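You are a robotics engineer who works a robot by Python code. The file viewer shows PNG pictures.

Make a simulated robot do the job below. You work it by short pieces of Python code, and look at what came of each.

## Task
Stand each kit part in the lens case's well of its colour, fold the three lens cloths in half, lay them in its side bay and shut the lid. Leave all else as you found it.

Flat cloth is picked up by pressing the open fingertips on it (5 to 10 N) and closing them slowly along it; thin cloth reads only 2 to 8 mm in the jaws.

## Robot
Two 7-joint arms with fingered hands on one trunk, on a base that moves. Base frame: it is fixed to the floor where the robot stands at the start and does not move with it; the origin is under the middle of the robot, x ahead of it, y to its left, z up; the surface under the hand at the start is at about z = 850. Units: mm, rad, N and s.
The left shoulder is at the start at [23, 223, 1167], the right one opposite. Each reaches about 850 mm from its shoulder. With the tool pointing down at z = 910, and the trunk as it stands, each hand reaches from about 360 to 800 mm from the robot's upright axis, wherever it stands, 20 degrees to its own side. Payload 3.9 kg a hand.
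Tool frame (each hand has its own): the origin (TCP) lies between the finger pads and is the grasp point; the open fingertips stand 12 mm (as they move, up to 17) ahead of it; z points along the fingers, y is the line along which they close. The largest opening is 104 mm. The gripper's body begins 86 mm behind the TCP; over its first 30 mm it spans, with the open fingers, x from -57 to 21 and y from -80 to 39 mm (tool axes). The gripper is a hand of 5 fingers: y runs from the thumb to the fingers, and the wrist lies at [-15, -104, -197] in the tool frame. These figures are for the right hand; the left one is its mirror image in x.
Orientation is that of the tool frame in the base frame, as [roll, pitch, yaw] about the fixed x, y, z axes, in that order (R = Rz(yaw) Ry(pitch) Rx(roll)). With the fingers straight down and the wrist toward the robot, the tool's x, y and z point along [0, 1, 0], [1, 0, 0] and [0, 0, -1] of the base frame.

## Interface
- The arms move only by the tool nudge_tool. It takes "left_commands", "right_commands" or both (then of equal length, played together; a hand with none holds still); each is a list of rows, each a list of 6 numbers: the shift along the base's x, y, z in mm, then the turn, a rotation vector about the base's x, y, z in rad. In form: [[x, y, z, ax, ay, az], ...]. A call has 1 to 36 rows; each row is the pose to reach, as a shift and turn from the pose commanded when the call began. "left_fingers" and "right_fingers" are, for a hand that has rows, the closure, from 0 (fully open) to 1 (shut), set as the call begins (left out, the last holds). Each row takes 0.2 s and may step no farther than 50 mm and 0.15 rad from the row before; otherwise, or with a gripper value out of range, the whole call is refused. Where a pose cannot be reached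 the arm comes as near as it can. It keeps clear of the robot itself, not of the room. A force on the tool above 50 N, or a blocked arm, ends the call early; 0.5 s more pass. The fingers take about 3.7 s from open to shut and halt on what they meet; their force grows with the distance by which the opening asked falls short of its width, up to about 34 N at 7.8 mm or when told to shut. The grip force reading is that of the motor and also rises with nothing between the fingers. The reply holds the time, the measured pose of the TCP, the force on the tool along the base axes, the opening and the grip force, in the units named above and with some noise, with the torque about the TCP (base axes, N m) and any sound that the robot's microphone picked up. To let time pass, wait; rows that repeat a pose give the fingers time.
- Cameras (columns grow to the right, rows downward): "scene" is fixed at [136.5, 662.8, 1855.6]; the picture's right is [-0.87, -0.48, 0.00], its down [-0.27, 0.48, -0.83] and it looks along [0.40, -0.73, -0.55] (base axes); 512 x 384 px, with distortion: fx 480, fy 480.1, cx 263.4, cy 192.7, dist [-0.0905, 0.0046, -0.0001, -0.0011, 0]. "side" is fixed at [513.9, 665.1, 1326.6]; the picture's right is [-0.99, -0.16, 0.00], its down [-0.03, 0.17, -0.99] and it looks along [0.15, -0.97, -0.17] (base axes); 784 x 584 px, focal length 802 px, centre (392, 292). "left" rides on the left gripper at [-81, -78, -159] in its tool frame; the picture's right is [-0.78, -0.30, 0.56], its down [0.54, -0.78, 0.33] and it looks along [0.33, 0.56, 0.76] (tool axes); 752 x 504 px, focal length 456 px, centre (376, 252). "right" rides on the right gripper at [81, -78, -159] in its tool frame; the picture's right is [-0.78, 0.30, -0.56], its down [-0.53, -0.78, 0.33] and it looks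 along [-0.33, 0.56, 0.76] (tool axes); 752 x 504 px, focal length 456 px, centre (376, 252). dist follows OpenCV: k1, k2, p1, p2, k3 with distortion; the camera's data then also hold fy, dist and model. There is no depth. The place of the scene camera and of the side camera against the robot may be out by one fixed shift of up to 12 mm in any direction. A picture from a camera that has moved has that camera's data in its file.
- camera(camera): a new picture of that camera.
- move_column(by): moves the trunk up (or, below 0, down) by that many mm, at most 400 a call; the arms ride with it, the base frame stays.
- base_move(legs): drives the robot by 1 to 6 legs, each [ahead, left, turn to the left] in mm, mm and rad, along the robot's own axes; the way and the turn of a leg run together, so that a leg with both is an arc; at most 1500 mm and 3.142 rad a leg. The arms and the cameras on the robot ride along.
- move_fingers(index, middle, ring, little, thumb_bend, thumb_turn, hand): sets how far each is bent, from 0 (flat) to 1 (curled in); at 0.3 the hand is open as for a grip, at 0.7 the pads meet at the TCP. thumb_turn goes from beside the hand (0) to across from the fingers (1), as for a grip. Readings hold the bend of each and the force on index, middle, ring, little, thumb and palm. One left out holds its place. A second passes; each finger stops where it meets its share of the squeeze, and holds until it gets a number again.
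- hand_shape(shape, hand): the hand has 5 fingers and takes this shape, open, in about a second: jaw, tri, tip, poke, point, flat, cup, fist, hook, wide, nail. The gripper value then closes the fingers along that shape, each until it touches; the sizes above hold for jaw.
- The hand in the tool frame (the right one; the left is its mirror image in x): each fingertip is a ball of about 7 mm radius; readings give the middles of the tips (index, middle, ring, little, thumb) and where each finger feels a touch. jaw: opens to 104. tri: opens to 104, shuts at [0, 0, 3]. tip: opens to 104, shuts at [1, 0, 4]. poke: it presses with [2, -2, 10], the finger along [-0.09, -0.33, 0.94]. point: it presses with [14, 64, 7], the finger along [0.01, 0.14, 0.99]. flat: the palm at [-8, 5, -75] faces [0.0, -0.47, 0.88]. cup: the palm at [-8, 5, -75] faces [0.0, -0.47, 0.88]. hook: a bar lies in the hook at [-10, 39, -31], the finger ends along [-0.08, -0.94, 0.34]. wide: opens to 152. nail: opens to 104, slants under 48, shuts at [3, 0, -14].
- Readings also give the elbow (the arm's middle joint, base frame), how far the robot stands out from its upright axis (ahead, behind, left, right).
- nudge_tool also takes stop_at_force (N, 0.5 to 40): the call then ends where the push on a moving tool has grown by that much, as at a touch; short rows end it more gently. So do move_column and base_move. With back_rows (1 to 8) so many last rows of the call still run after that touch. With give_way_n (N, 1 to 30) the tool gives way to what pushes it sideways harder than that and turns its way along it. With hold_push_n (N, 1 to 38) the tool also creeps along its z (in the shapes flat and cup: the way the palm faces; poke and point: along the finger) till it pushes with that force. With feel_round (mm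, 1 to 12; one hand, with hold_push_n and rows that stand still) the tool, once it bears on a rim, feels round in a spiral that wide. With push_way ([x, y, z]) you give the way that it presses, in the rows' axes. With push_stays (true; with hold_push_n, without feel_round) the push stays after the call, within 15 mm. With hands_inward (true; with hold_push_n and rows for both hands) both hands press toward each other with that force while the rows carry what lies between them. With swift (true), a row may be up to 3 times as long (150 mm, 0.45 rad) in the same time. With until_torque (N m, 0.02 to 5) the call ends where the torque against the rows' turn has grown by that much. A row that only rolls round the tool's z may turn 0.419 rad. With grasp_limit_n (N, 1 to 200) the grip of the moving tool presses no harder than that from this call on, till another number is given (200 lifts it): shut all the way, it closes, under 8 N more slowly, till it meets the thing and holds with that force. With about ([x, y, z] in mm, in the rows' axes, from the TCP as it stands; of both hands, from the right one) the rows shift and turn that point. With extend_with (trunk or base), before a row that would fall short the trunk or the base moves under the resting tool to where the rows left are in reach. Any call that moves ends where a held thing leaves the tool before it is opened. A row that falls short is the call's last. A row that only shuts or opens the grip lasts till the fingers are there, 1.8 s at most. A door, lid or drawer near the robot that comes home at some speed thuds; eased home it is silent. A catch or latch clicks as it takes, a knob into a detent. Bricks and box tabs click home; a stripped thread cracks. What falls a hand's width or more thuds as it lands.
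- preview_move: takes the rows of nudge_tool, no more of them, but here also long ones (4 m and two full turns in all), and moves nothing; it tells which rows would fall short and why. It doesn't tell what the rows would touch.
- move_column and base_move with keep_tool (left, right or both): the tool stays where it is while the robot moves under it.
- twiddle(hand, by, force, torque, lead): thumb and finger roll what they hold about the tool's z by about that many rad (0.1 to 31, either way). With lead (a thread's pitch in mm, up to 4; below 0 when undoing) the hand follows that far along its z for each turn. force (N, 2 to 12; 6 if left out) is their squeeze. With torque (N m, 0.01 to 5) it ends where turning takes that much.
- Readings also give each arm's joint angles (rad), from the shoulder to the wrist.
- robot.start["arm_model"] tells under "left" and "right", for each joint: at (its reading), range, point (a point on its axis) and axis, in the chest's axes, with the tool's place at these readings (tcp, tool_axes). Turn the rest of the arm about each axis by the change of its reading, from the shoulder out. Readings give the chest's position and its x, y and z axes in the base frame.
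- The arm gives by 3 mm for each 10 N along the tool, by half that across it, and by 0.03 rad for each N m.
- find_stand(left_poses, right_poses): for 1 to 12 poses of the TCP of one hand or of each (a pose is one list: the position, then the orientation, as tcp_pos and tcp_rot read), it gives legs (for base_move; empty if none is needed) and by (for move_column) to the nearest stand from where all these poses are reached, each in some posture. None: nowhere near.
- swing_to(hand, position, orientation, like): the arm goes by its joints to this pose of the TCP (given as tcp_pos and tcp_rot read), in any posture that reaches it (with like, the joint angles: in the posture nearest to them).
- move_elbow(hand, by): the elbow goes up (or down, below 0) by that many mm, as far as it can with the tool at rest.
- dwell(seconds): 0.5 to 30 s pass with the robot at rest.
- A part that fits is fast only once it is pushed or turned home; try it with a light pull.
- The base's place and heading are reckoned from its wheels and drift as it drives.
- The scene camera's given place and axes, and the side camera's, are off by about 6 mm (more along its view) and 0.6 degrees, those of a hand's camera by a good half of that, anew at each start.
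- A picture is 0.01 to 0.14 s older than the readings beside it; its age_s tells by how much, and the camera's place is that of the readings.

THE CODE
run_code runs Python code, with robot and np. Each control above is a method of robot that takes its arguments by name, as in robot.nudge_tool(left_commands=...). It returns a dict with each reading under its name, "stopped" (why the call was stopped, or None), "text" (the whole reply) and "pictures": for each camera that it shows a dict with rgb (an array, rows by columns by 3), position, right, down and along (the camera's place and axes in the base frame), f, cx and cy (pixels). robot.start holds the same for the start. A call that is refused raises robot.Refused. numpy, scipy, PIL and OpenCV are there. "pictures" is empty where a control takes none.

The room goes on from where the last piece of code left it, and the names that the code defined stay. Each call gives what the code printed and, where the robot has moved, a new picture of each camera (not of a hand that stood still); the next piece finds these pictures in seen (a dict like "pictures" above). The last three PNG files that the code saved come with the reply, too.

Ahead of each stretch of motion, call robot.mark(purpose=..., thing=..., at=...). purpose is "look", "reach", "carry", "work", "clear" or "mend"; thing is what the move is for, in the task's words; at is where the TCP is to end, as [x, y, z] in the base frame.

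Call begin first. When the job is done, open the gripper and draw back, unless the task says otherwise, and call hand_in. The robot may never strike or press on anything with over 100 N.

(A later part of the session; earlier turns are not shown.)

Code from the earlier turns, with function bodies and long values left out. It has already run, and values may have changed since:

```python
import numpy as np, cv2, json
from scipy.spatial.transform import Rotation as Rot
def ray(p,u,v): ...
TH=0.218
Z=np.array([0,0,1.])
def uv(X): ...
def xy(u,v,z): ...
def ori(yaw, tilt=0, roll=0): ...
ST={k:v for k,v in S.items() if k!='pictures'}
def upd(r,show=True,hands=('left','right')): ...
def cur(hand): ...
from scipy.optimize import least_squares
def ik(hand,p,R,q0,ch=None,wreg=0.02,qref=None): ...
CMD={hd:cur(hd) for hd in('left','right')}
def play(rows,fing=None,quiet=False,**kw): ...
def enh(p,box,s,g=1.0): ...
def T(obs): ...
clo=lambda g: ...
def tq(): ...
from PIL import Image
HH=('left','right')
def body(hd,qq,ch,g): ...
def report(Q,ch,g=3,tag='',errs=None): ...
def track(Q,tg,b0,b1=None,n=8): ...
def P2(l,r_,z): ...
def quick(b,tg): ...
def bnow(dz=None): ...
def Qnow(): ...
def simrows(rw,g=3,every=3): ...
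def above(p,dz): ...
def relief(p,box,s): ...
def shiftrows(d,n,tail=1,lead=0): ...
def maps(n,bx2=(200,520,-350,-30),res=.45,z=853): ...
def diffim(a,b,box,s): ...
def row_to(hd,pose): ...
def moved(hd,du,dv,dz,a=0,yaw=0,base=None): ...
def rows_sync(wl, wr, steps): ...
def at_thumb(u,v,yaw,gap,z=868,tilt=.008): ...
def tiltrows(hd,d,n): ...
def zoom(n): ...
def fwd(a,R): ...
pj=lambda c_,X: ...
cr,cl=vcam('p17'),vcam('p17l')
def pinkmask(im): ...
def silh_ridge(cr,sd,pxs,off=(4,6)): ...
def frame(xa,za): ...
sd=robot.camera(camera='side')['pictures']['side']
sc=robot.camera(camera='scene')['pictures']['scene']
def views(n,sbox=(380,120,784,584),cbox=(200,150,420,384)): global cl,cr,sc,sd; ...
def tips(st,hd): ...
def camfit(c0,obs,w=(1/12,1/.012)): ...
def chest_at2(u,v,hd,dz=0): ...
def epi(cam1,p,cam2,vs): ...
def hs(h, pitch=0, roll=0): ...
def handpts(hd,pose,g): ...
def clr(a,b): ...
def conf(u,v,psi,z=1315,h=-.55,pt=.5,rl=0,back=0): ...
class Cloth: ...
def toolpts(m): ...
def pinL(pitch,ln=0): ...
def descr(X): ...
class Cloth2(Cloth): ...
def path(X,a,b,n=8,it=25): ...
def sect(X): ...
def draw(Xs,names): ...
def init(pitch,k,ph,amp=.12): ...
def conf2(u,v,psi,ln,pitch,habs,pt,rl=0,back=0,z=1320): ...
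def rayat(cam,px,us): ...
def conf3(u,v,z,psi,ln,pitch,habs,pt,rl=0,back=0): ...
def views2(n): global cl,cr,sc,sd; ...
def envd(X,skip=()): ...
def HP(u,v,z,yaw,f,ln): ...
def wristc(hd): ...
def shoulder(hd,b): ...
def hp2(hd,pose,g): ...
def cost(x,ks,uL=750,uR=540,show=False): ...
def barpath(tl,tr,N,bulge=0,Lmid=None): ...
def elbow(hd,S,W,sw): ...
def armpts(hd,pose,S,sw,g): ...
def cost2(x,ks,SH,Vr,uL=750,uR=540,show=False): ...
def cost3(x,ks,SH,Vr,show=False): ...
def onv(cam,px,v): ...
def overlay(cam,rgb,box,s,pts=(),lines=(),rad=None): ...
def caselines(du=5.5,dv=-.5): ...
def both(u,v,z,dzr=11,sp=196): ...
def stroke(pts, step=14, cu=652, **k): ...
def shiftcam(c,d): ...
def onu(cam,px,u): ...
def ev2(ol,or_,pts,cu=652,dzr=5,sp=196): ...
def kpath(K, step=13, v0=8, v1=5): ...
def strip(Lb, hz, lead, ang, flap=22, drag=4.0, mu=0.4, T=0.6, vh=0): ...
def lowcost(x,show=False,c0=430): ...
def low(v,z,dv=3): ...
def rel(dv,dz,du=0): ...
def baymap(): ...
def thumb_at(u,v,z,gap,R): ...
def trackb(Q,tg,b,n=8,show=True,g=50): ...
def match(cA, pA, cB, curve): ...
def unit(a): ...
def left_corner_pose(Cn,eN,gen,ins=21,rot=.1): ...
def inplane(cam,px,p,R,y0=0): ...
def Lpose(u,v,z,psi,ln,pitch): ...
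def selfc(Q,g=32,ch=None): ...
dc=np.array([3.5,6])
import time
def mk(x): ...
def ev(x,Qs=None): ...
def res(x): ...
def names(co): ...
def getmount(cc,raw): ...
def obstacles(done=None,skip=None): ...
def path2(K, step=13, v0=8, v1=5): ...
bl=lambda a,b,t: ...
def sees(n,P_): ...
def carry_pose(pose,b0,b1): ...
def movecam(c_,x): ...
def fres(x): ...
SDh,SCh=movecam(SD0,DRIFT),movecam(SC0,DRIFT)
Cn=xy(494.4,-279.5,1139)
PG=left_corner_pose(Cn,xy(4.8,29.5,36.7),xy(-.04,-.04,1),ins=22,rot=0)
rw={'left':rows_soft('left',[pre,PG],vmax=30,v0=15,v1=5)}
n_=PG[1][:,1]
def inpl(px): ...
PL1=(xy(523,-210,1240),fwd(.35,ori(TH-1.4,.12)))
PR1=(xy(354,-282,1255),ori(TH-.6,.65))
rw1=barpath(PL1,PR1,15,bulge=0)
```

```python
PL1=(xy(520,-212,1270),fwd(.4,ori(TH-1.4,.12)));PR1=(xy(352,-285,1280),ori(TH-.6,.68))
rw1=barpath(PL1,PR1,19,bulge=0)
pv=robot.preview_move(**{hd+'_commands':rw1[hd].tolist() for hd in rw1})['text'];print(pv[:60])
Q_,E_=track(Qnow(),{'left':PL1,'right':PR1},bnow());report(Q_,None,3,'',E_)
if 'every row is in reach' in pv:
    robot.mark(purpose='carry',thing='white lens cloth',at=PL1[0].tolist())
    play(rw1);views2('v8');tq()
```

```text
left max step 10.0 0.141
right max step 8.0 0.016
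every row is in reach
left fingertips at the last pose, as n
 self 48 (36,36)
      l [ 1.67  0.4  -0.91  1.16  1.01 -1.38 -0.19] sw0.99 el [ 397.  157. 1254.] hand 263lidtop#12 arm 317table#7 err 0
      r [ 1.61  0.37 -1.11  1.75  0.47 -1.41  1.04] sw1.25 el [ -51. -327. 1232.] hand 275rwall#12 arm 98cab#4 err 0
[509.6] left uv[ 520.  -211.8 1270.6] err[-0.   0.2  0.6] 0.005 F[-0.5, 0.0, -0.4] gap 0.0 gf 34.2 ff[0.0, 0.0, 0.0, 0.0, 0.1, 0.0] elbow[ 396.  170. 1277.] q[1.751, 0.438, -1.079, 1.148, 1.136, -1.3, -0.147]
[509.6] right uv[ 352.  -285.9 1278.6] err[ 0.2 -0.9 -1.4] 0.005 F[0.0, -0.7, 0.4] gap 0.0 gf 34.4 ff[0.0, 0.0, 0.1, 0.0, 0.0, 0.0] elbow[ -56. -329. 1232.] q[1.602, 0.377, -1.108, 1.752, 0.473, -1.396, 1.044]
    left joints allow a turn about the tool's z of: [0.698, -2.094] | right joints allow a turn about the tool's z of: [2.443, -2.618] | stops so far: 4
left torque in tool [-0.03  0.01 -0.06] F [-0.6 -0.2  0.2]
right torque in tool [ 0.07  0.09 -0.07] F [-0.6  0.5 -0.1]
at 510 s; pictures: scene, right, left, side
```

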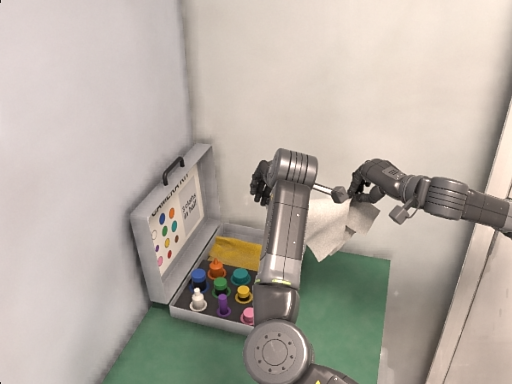

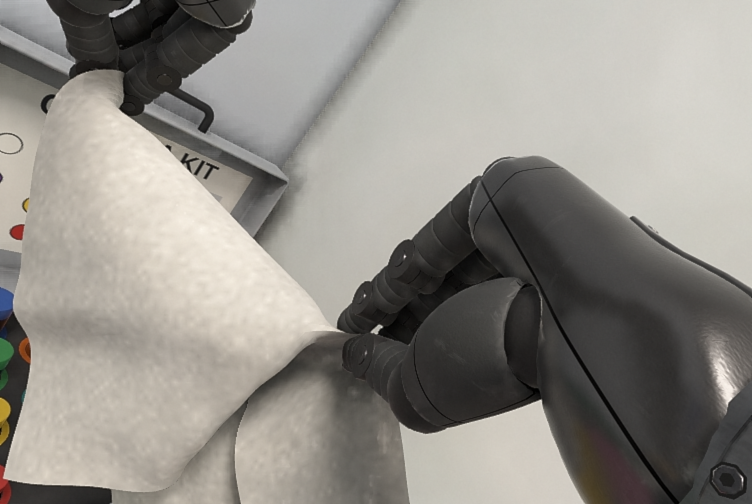

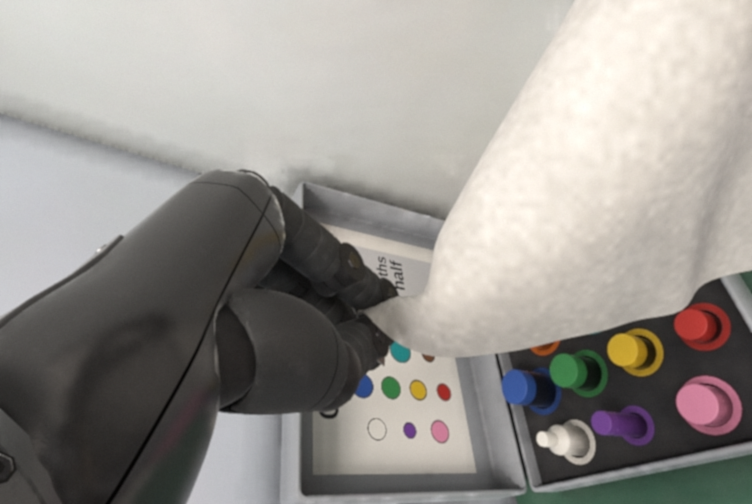

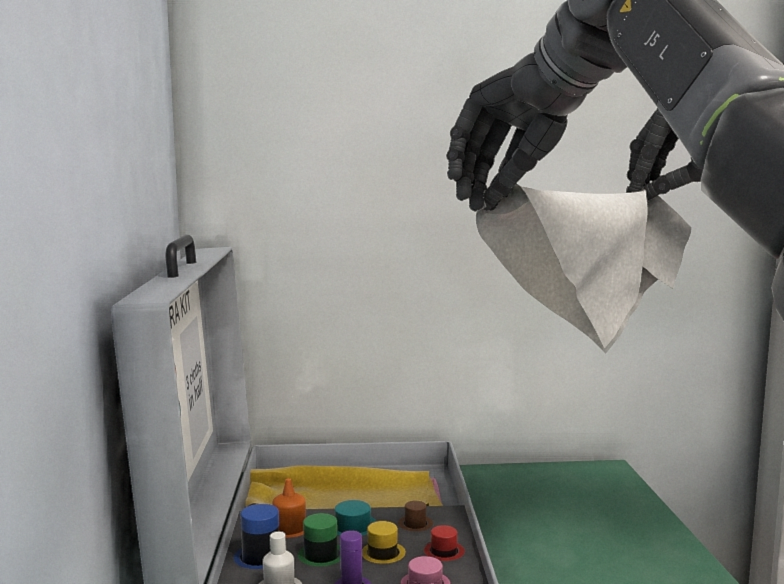

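```python
LF=Lpose(443,-212,1352,.7,.35,2.12);RF=(xy(328,-165,1120),hs(-.25,.3,-.1))
NN=28;tn=np.arange(1,NN+1)/NN
def sm(t): return t*t*(3-2*t)*.6+t*.4
def mk2(x):
    out={}
    for j,(hd,F_) in enumerate((('left',LF),('right',RF))):
        y=x[8*j:8*j+8];rr=[]
        for t in tn:
            s1=sm(t)+y[6]*np.sin(np.pi*t)*.3;s2=sm(t)+y[7]*np.sin(np.pi*t)*.15
            p_=CMD[hd][0]+(F_[0]-CMD[hd][0])*s1+y[:3]*100*np.sin(np.pi*t)
            R_=(Rot.from_rotvec(y[3:6]*np.sin(np.pi*t))*Rot.from_rotvec(Rot.from_matrix(F_[1]@CMD[hd][1].T).as_rotvec()*s2)).as_matrix()@CMD[hd][1]
            rr.append(row_to(hd,(p_,R_)))
        out[hd]=np.array(rr)
    return out
ix=[2,5,8,11,14,17,20,23,26]
def ev2(x):
    r=mk2(x);Q=Qnow();cs=[];es=[]
    for i in ix:
        e=0
        for hd in HH:
            p0,Rc=CMD[hd];Q[hd],e1,e2=ik(hd,p0+r[hd][i,:3],Rot.from_rotvec(r[hd][i,3:]).as_matrix()@Rc,Q[hd]);e+=e1+100*e2
        a=body('left',Q['left'],None,3)[0];b=body('right',Q['right'],None,40)[0]
        D=np.linalg.norm(a[:,None,:3]-b[None,:,:3],axis=2)-a[:,None,3]-b[None,:,3]
        pl_=CMD['left'][0]+r['left'][i,:3];col=np.array([np.r_[pl_-Z*h_,15+h_*.22] for h_ in(60,120,180,240)])
        cs.append([D[36].min(),D[:,36].min(),D.min(),clr(col,b[:37])[0]+10]);es.append(e)
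    return np.array(cs),np.array(es),Q
def res2(x):
    cs,es,_=ev2(x);return np.r_[np.maximum(0,35-cs).ravel(),es,x*15]
print(ev2(np.zeros(16))[0].round().T)
t0=time.time();so2=least_squares(res2,np.zeros(16),max_nfev=7,jac=lambda x:(lambda f0:np.array([(res2(x+.03*e)-f0)/.03 for e in np.eye(16)]).T)(res2(x)));print(time.time()-t0,so2.x.round(2))
c_,e_,Q_=ev2(so2.x);print(c_.round().T,e_.round(),Q_)
rw2=mk2(so2.x)
for hd in rw2:
    d=np.diff(np.vstack([np.zeros(6),rw2[hd]]),axis=0);print(hd,np.linalg.norm(d[:,:3],axis=1).max().round(),np.linalg.norm(d[:,3:],axis=1).max().round(3))
print(robot.preview_move(**{hd+'_commands':rw2[hd].tolist() for hd in rw2})['text'][:300])
```

```text
[[ 38.  33.  11. -11. -20. -12.   8.  28.  42.]
 [ 38.  33.  44.  46.  41.  51.  60.  73.  82.]
 [ 38.  33.  11. -11. -20. -12.   8.  28.  42.]
 [150. 137. 124. 110.  92.  79.  69.  57.  52.]]
50.6612024307251 [-0.04  0.02  0.14 -0.03  0.11 -0.01  0.04 -0.04  0.05 -0.01 -0.13  0.   -0.01 -0.05  0.06  0.  ]
[[ 41.  41.  43.  38.  35.  36.  35.  38.  44.]
 [ 41.  41.  54.  72.  72.  76.  80.  85.  86.]
 [ 41.  41.  43.  38.  35.  36.  35.  38.  44.]
 [145. 129. 115.  93.  76.  63.  56.  53.  51.]] [0. 0. 0. 0. 0. 0. 0. 0. 0.] {'left': array([ 1.899, -0.159, -2.126,  0.933,  0.071, -1.908,  0.067]), 'right': array([ 0.701,  0.094, -1.262,  1.791, -1.146, -1.496,  2.938])}
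left 6.0 0.092
right 10.0 0.082
every row is in reach
left fingertips at the last pose, as now bent (base frame): [[490.0, -108.0, 1351.0], [473.0, -111.0, 1364.0], [462.0, -117.0, 1374.0], [452.0, -132.0, 1381.0], [481.0, -115.0, 1354.0]]
right fingertips at the last pose, as now bent (base frame): [[357.0, -90.0, 1125.0], [362.0
at 510 s; pictures: scene, side
```

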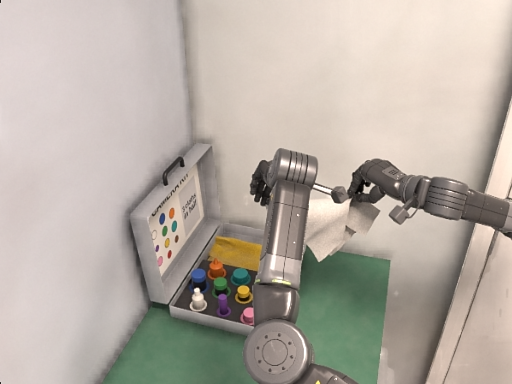

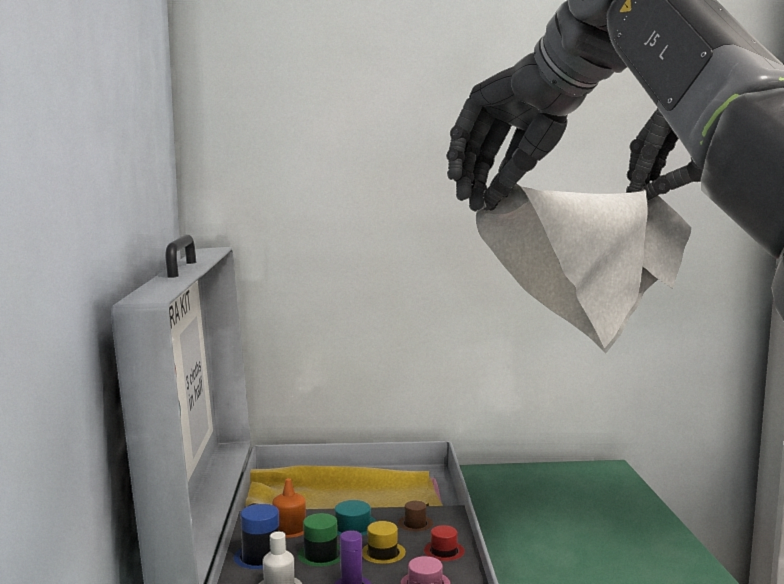

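```python
NN=21;tn=np.arange(1,NN+1)/NN;rw2=mk2(so2.x)
robot.mark(purpose='clear',thing='white lens cloth',at=CMD['right'][0].tolist())
play({'right':[np.zeros(6)]},{'right':clo(40)})
pc_=robot.camera(camera='side')['pictures']['side'];Image.fromarray(pc_['rgb']).save('c.png')
```

```text
[511.0] right uv[ 352.  -285.7 1278.5] err[ 0.2 -0.7 -1.5] 0.005 F[-0.1, -0.7, 0.5] gap 40.5 gf 0.1 ff[0.0, 0.1, 0.1, 0.0, 0.1, 0.0] elbow[ -56. -329. 1232.] q[1.602, 0.377, -1.108, 1.752, 0.473, -1.396, 1.044]
    left_mean force: [-0.4, -0.03, -0.5] | right_mean force: [-0.01, -0.78, 0.47] | right joints allow a turn about the tool's z of: [2.443, -2.618] | stops so far: 4
at 511 s; pictures: scene, right, side, c.png
```

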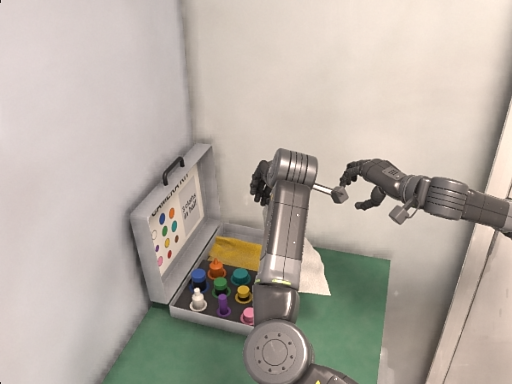

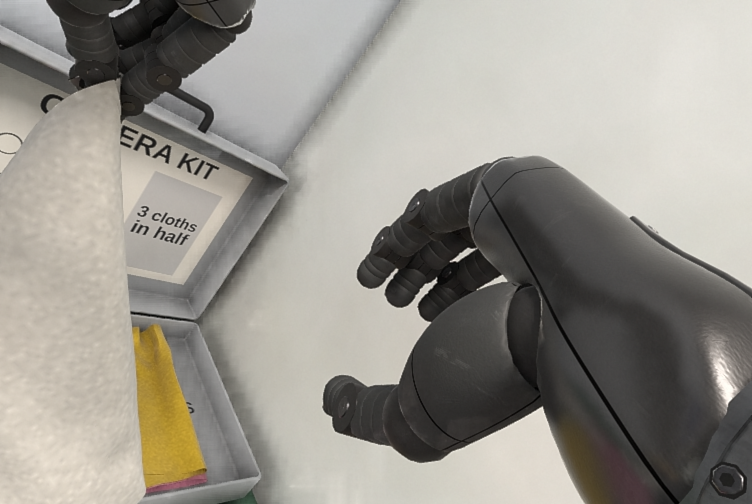

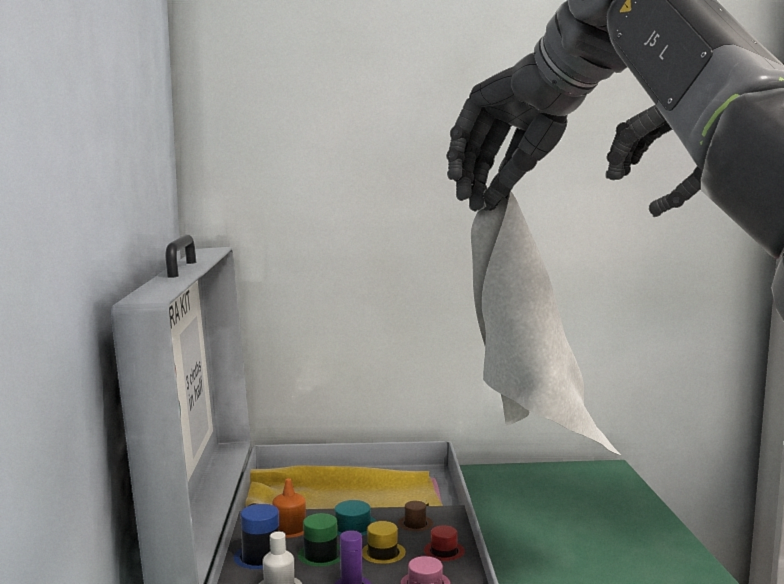

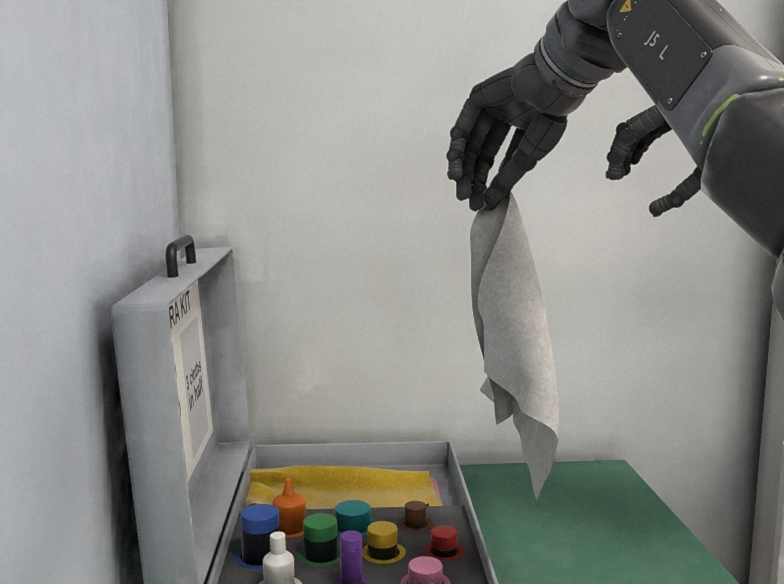

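```python
rw2=mk2(so2.x)
for hd in rw2:
    d=np.diff(np.vstack([np.zeros(6),rw2[hd]]),axis=0);print(hd,np.linalg.norm(d[:,3:],axis=1).max().round(3))
pv=robot.preview_move(**{hd+'_commands':rw2[hd].tolist() for hd in rw2})['text'];print(pv[:60])
if 'every row is in reach' in pv:
    robot.mark(purpose='reach',thing='white lens cloth (second corner)',at=RF[0].tolist())
    play(rw2,{'right':clo(34)})
    views2('v9');views2('v9')
    Image.fromarray(enh(sd,np.array([420,60,784,480]),2.5)).save('a.png')
    Image.fromarray(enh(cr,np.array([0,150,550,504]),2)).save('b.png')
    Image.fromarray(enh(sc,np.array([220,120,400,300]),5)).save('c.png')
```

```text
left 0.122
right 0.109
every row is in reach
left fingertips at the last pose, as n
[520.3] left uv[ 443.6 -211.7 1352.2] err[0.5 0.5 0.2] 0.006 F[-0.8, -0.1, -0.8] gap 0.0 gf 33.7 ff[0.1, 0.0, 0.1, 0.0, 0.0, 0.0] elbow[ 293.   28. 1267.] q[1.761, -0.098, -1.859, 0.925, -0.307, -1.89, -0.098]
[520.3] right uv[ 328.2 -165.8 1118.8] err[ 0.4 -0.7 -1.2] 0.004 F[-2.8, -1.9, 0.1] gap 33.9 gf 0.1 ff[0.0, 0.0, 0.1, 0.0, 0.0, 0.1] elbow[ -66. -184.  960.] q[0.668, 0.073, -1.236, 1.777, -1.185, -1.471, 2.958]
    left joints allow a turn about the tool's z of: [0.873, -1.047] | right joints allow a turn about the tool's z of: [0.698, -3.142] | stops so far: 4
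at 522 s; pictures: scene, right, left, side, a.png, b.png, c.png
```

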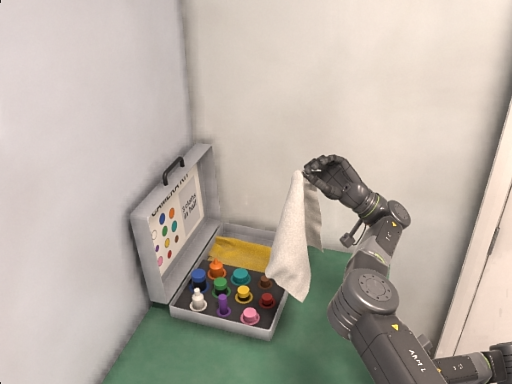

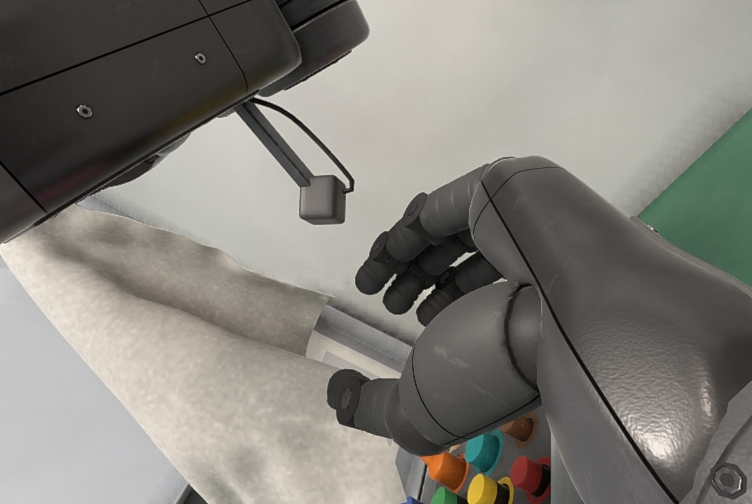

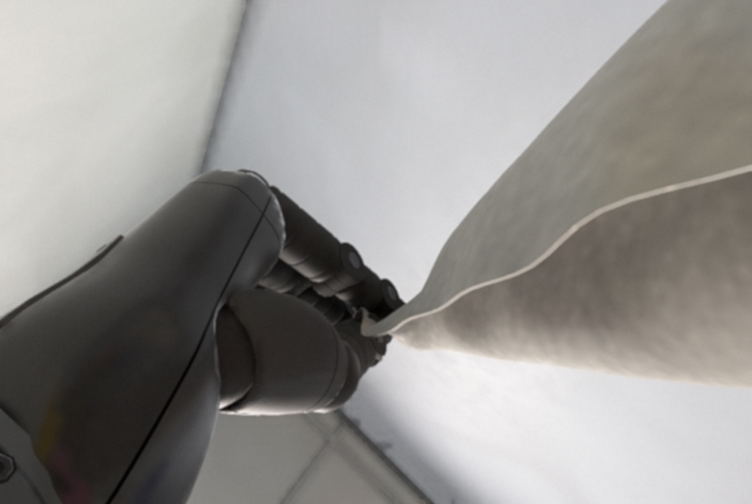

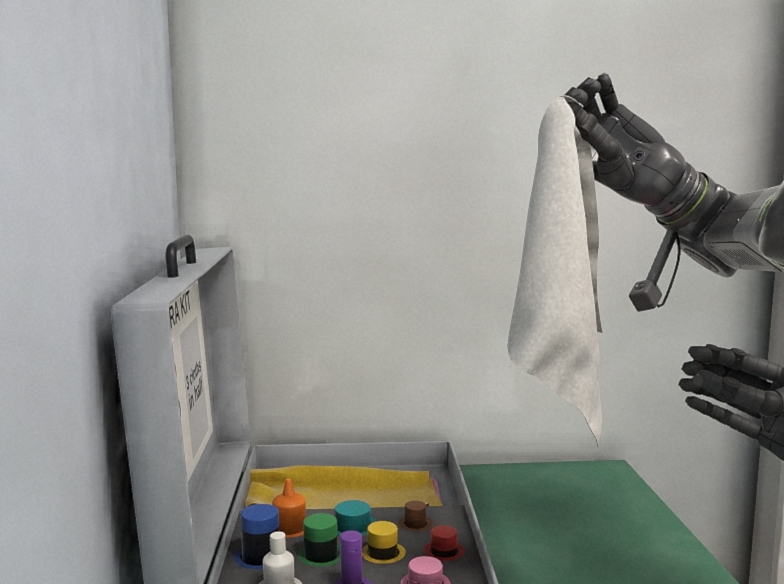

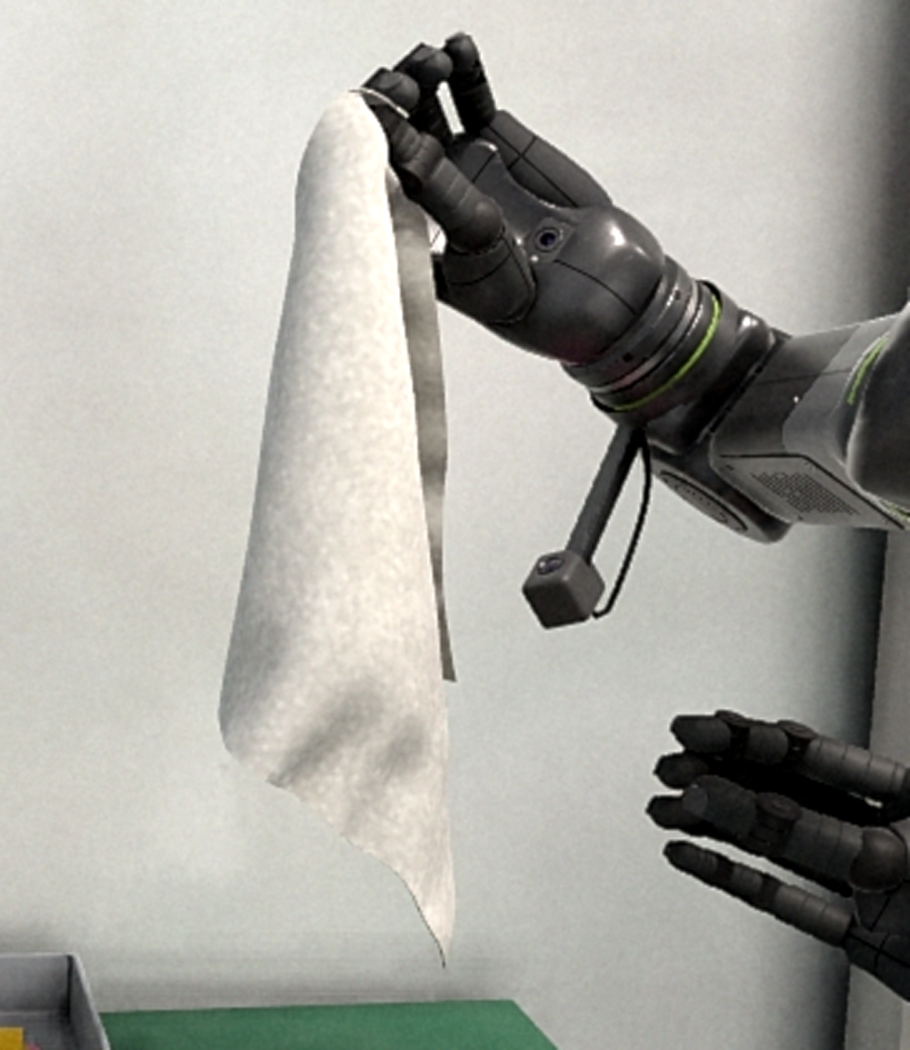

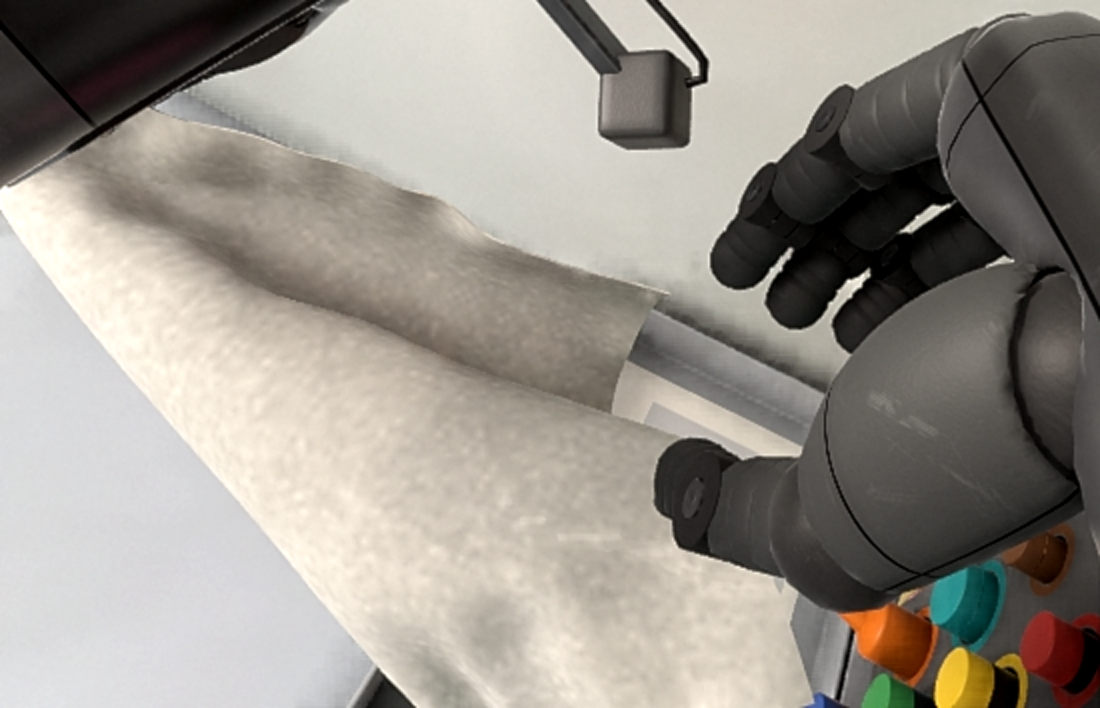

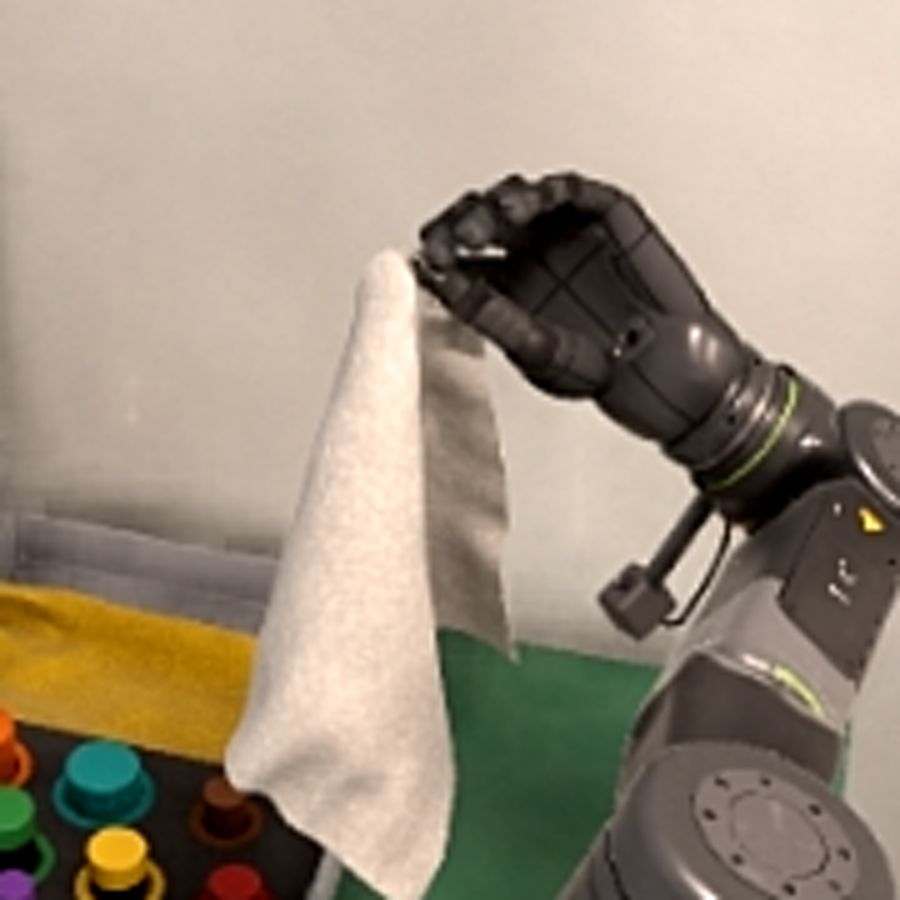

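```python
views2('v10')
Image.fromarray(enh(cr,np.array([240,220,400,380]),6)).save('b.png')
Image.fromarray(enh(sd,np.array([570,260,670,360]),8)).save('a.png')
print('B',T([(SDh,602.3,332),(cr,*(np.array([334,297])+dc))]),T([(SDh,602.3,332),(SCh,323.3,252)]),T([(SCh,323.3,252),(cr,*(np.array([334,297])+dc))]))
sce=[(323.3,252),(318,249),(313,247),(308,245.6)]
for px in [(325,306),(316,325),(309,340),(306,355)]: print(px,match(cr,np.array(px)+dc,SCh,sce))
se=[(602.3,332),(599.5,310),(597.5,280),(597.5,255),(598,230),(596,200),(594,165)]
for px in [(290,284),(250,271),(215,249),(160,229)]: print('AB',px,match(cr,np.array(px)+dc,SDh,se))
print(uv(cl['position']),uv(cr['position']))
```

```text
B (array([ 397.6, -237.2, 1137.6]), [0.7, 0.7]) (array([ 397.2, -238.6, 1138.1]), [0.1, 0.1]) (array([ 397.8, -238.1, 1137.5]), [0.9, 0.9])
(325, 306) (array([ 423.1, -249.2, 1138.9]), np.float64(0.0))
(316, 325) (array([ 438.3, -243.3, 1137.9]), np.float64(2.9))
(309, 340) (array([ 441.2, -231.5, 1137.3]), np.float64(6.7))
(306, 355) (array([ 444.3, -221.9, 1134.3]), np.float64(10.8))
AB (290, 284) (array([ 402.9, -233.7, 1165.2]), np.float64(0.1))
AB (250, 271) (array([ 406.7, -230.7, 1191. ]), np.float64(0.1))
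AB (215, 249) (array([ 407.3, -233.4, 1217.3]), np.float64(0.2))
AB (160, 229) (array([ 410.3, -229. , 1252.6]), np.float64(0.1))
[ 358.912 -256.022 1183.671] [ 183.939  -40.323 1142.71 ]
at 522 s; pictures: b.png, a.png
```

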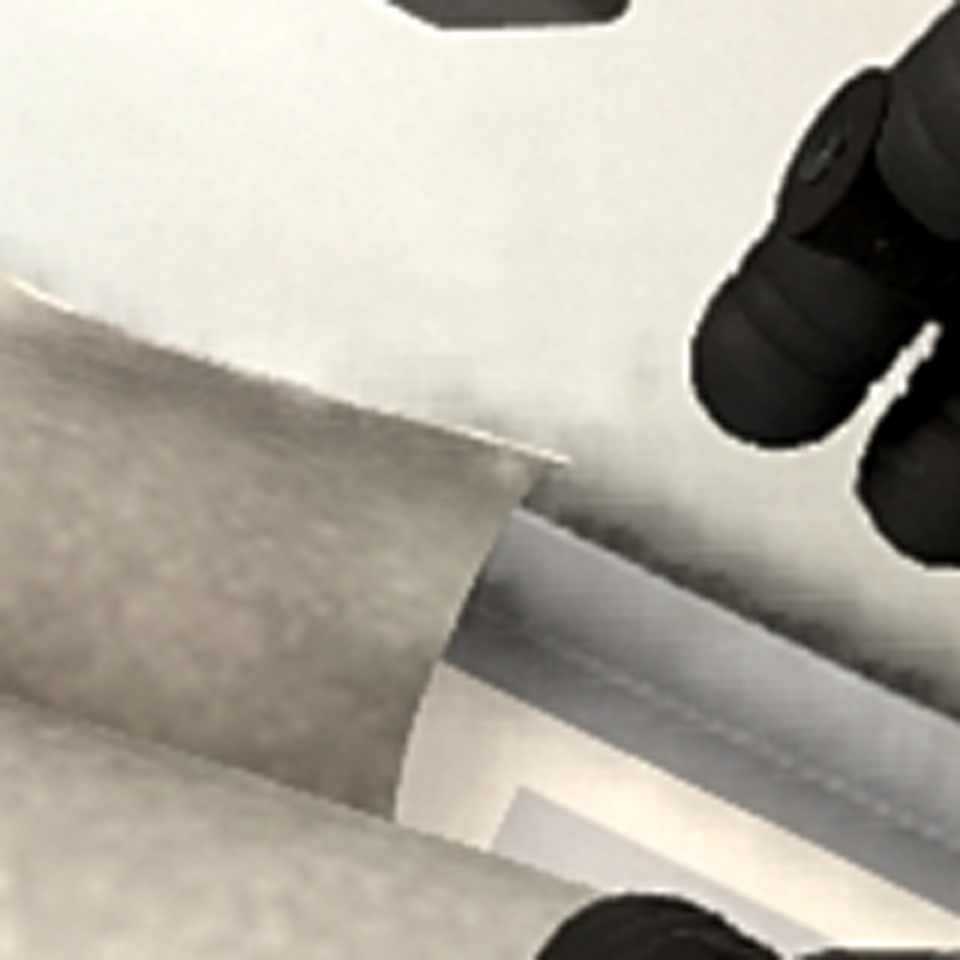

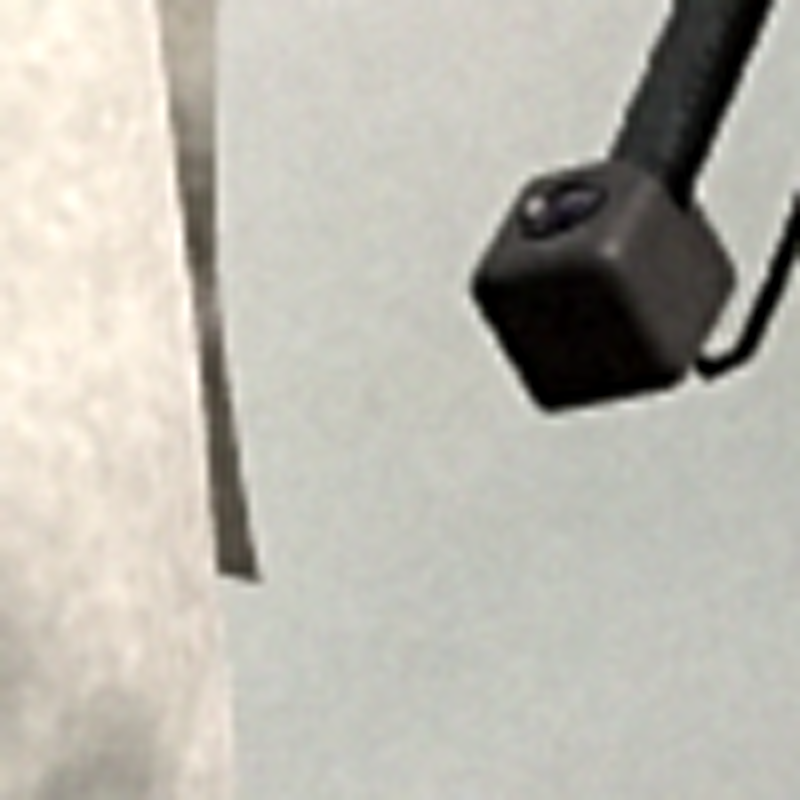

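```python
for pitch,ln in [(1.85,.35),(1.8,.35),(1.85,.5)]:
    LF=Lpose(446,-212,1352,.7,ln,pitch)
    for Gp in [(xy(412,-243,1153),hs(-.18,.3,-.1)),(xy(395,-250,1156),hs(-.18,.3,-.1))]:
        Q_,E_=track(Qnow(),{'left':LF,'right':Gp},bnow());print(pitch,ln,selfc(Q_,34),Q_['right'].round(2),E_)
LF=Lpose(446,-212,1352,.7,.35,1.83);RF=(xy(330,-212,1124),hs(-.18,.3,-.1))
rw=rows_sync([LF],[RF],[7]);simrows(rw,34,2)
```

```text
1.85 0.35 (np.float64(20.494372909323765), np.int64(40), np.int64(36)) [ 0.75 -0.02 -0.96  1.49 -1.12 -1.09  3.  ] {'left': np.float64(0.00030588439304516095), 'right': np.float64(0.006800077351383601)}
1.85 0.35 (np.float64(15.971957247147458), np.int64(36), np.int64(3)) [ 0.78  0.06 -1.01  1.57 -1.05 -1.14  3.  ] {'left': np.float64(0.00030588439304516095), 'right': np.float64(0.003962769256945128)}
1.8 0.35 (np.float64(24.884957553670297), np.int64(40), np.int64(36)) [ 0.75 -0.02 -0.96  1.49 -1.12 -1.09  3.  ] {'left': np.float64(0.00037499960571796634), 'right': np.float64(0.006800077351383601)}
1.8 0.35 (np.float64(23.301421582521442), np.int64(36), np.int64(3)) [ 0.78  0.06 -1.01  1.57 -1.05 -1.14  3.  ] {'left': np.float64(0.00037499960571796634), 'right': np.float64(0.003962769256945128)}
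1.85 0.5 (np.float64(10.193315888959113), np.int64(40), np.int64(36)) [ 0.75 -0.02 -0.96  1.49 -1.12 -1.09  3.  ] {'left': np.float64(0.0005960585060820003), 'right': np.float64(0.006800077351383601)}
1.85 0.5 (np.float64(8.17349900726542), np.int64(36), np.int64(2)) [ 0.78  0.06 -1.01  1.57 -1.05 -1.14  3.  ] {'left': np.float64(0.0005960585060820003), 'right': np.float64(0.003962769256945128)}
left max step 1.0 0.062
right max step 10.0 0.015
row1 self 47 (36,0)
      l [ 1.76 -0.11 -1.85  0.91 -0.3  -1.89 -0.09] sw1.91 el [ 292.   26. 1266.] hand 268rwall#35 arm 324table#7 err 0
      r [ 0.67  0.08 -1.23  1.79 -1.17 -1.46  2.96] sw0.72 el [ -67. -186.  960.] hand 250near#12 arm 145table#0 err 0
row3 self 42 (36,0)
      l [ 1.76 -0.11 -1.79  0.92 -0.27 -1.89 -0.06] sw1.86 el [ 291.   26. 1269.] hand 266cab#35 arm 320cab#0 err 0
      r [ 0.68  0.13 -1.21  1.8  -1.14 -1.42  2.98] sw0.74 el [ -74. -199.  964.] hand 250near#12 arm 148table#0 err 0
row5 self 42 (36,0)
      l [ 1.77 -0.11 -1.72  0.94 -0.23 -1.89 -0.03] sw1.80 el [ 291.   27. 1273.] hand 261cab#35 arm 317cab#0 err 0
      r [ 0.69  0.18 -1.18  1.81 -1.1  -1.36  3.  ] sw0.77 el [ -84. -212.  967.] hand 250near#12 arm 152table#0 err 0
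row7 self 45 (36,1)
      l [ 1.78 -0.11 -1.68  0.95 -0.21 -1.89 -0.01] sw1.77 el [ 291.   27. 1275.] hand 259cab#35 arm 316cab#0 err 0
      r [ 0.67  0.19 -1.14  1.81 -1.1  -1.3   3.  ] sw0.75 el [ -91. -213.  964.] hand 250near#12 arm 154table#0 err 0
every row is in reach
left fingertips at the last pose, as now bent (base frame): [[492.0, -110.0, 1348.0], [480.0, -107.0, 1365.0], [469.0, -110.0, 1377.0], [458.0, -121.0, 1389.0], [484.0, -115.0, 1355.0]]
right fingertips at the last pose, as now bent (base frame): [[371.0, -160.0, 1132.0], [376.0, -160.0, 1116.0], [377.0, -163.0, 1098.0], [370.0, -167.0, 1081.0], [371.0, -111.0, 1121.0]]
at 522 s; pictures: scene, side
```

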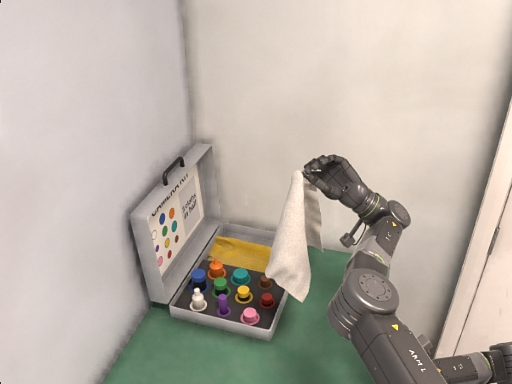

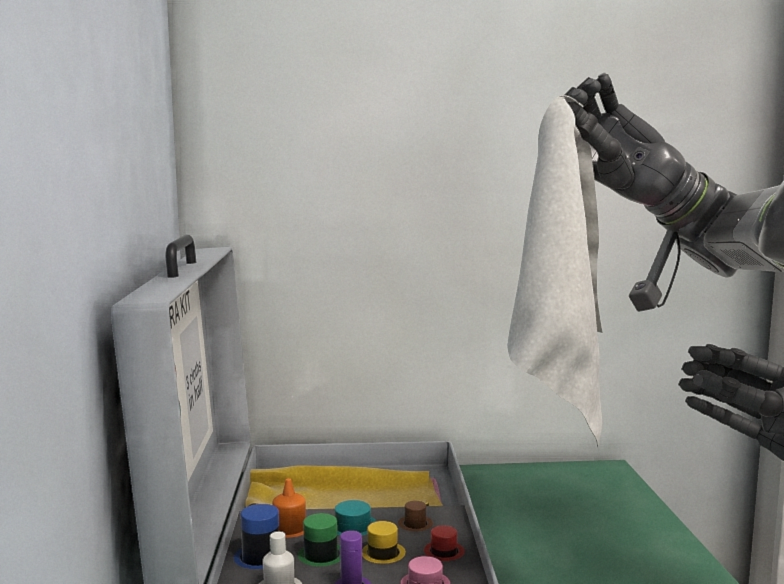

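```python
LF=Lpose(446,-212,1352,.64,.3,1.8);RF=(xy(322,-205,1123),hs(-.22,.3,-.1))
rw=rows_sync([LF],[RF],[8])
robot.mark(purpose='reach',thing='white lens cloth (second corner)',at=RF[0].tolist())
play(rw)
views2('v11');views2('v11')
Image.fromarray(enh(sd,np.array([480,180,784,480]),3)).save('a.png')
Image.fromarray(enh(cr,np.array([100,180,450,504]),3)).save('b.png')
Image.fromarray(enh(sc,np.array([250,190,380,310]),7)).save('c.png')
```

```text
left max step 1.0 0.064
right max step 7.0 0.006
[524.2] left uv[ 446.6 -212.3 1351.7] err[ 0.6 -0.2 -0.3] 0.006 F[-0.6, 0.2, -1.0] gap 0.0 gf 33.5 ff[0.1, 0.0, 0.1, 0.0, 0.0, 0.0] elbow[ 307.   40. 1262.] q[1.728, -0.042, -1.531, 1.077, -0.3, -1.866, -0.113]
[524.2] right uv[ 322.  -206.4 1121.1] err[ 0.3 -1.4 -1.9] 0.003 F[-2.8, -1.7, 0.0] gap 33.9 gf 0.0 ff[0.0, 0.0, 0.0, 0.0, 0.0, 0.0] elbow[ -87. -214.  967.] q[0.696, 0.185, -1.192, 1.826, -1.105, -1.396, 2.995]
    left joints allow a turn about the tool's z of: [1.047, -1.222] | right joints allow a turn about the tool's z of: [1.222, -3.316] | stops so far: 4
at 525 s; pictures: scene, right, left, side, a.png, b.png, c.png
```

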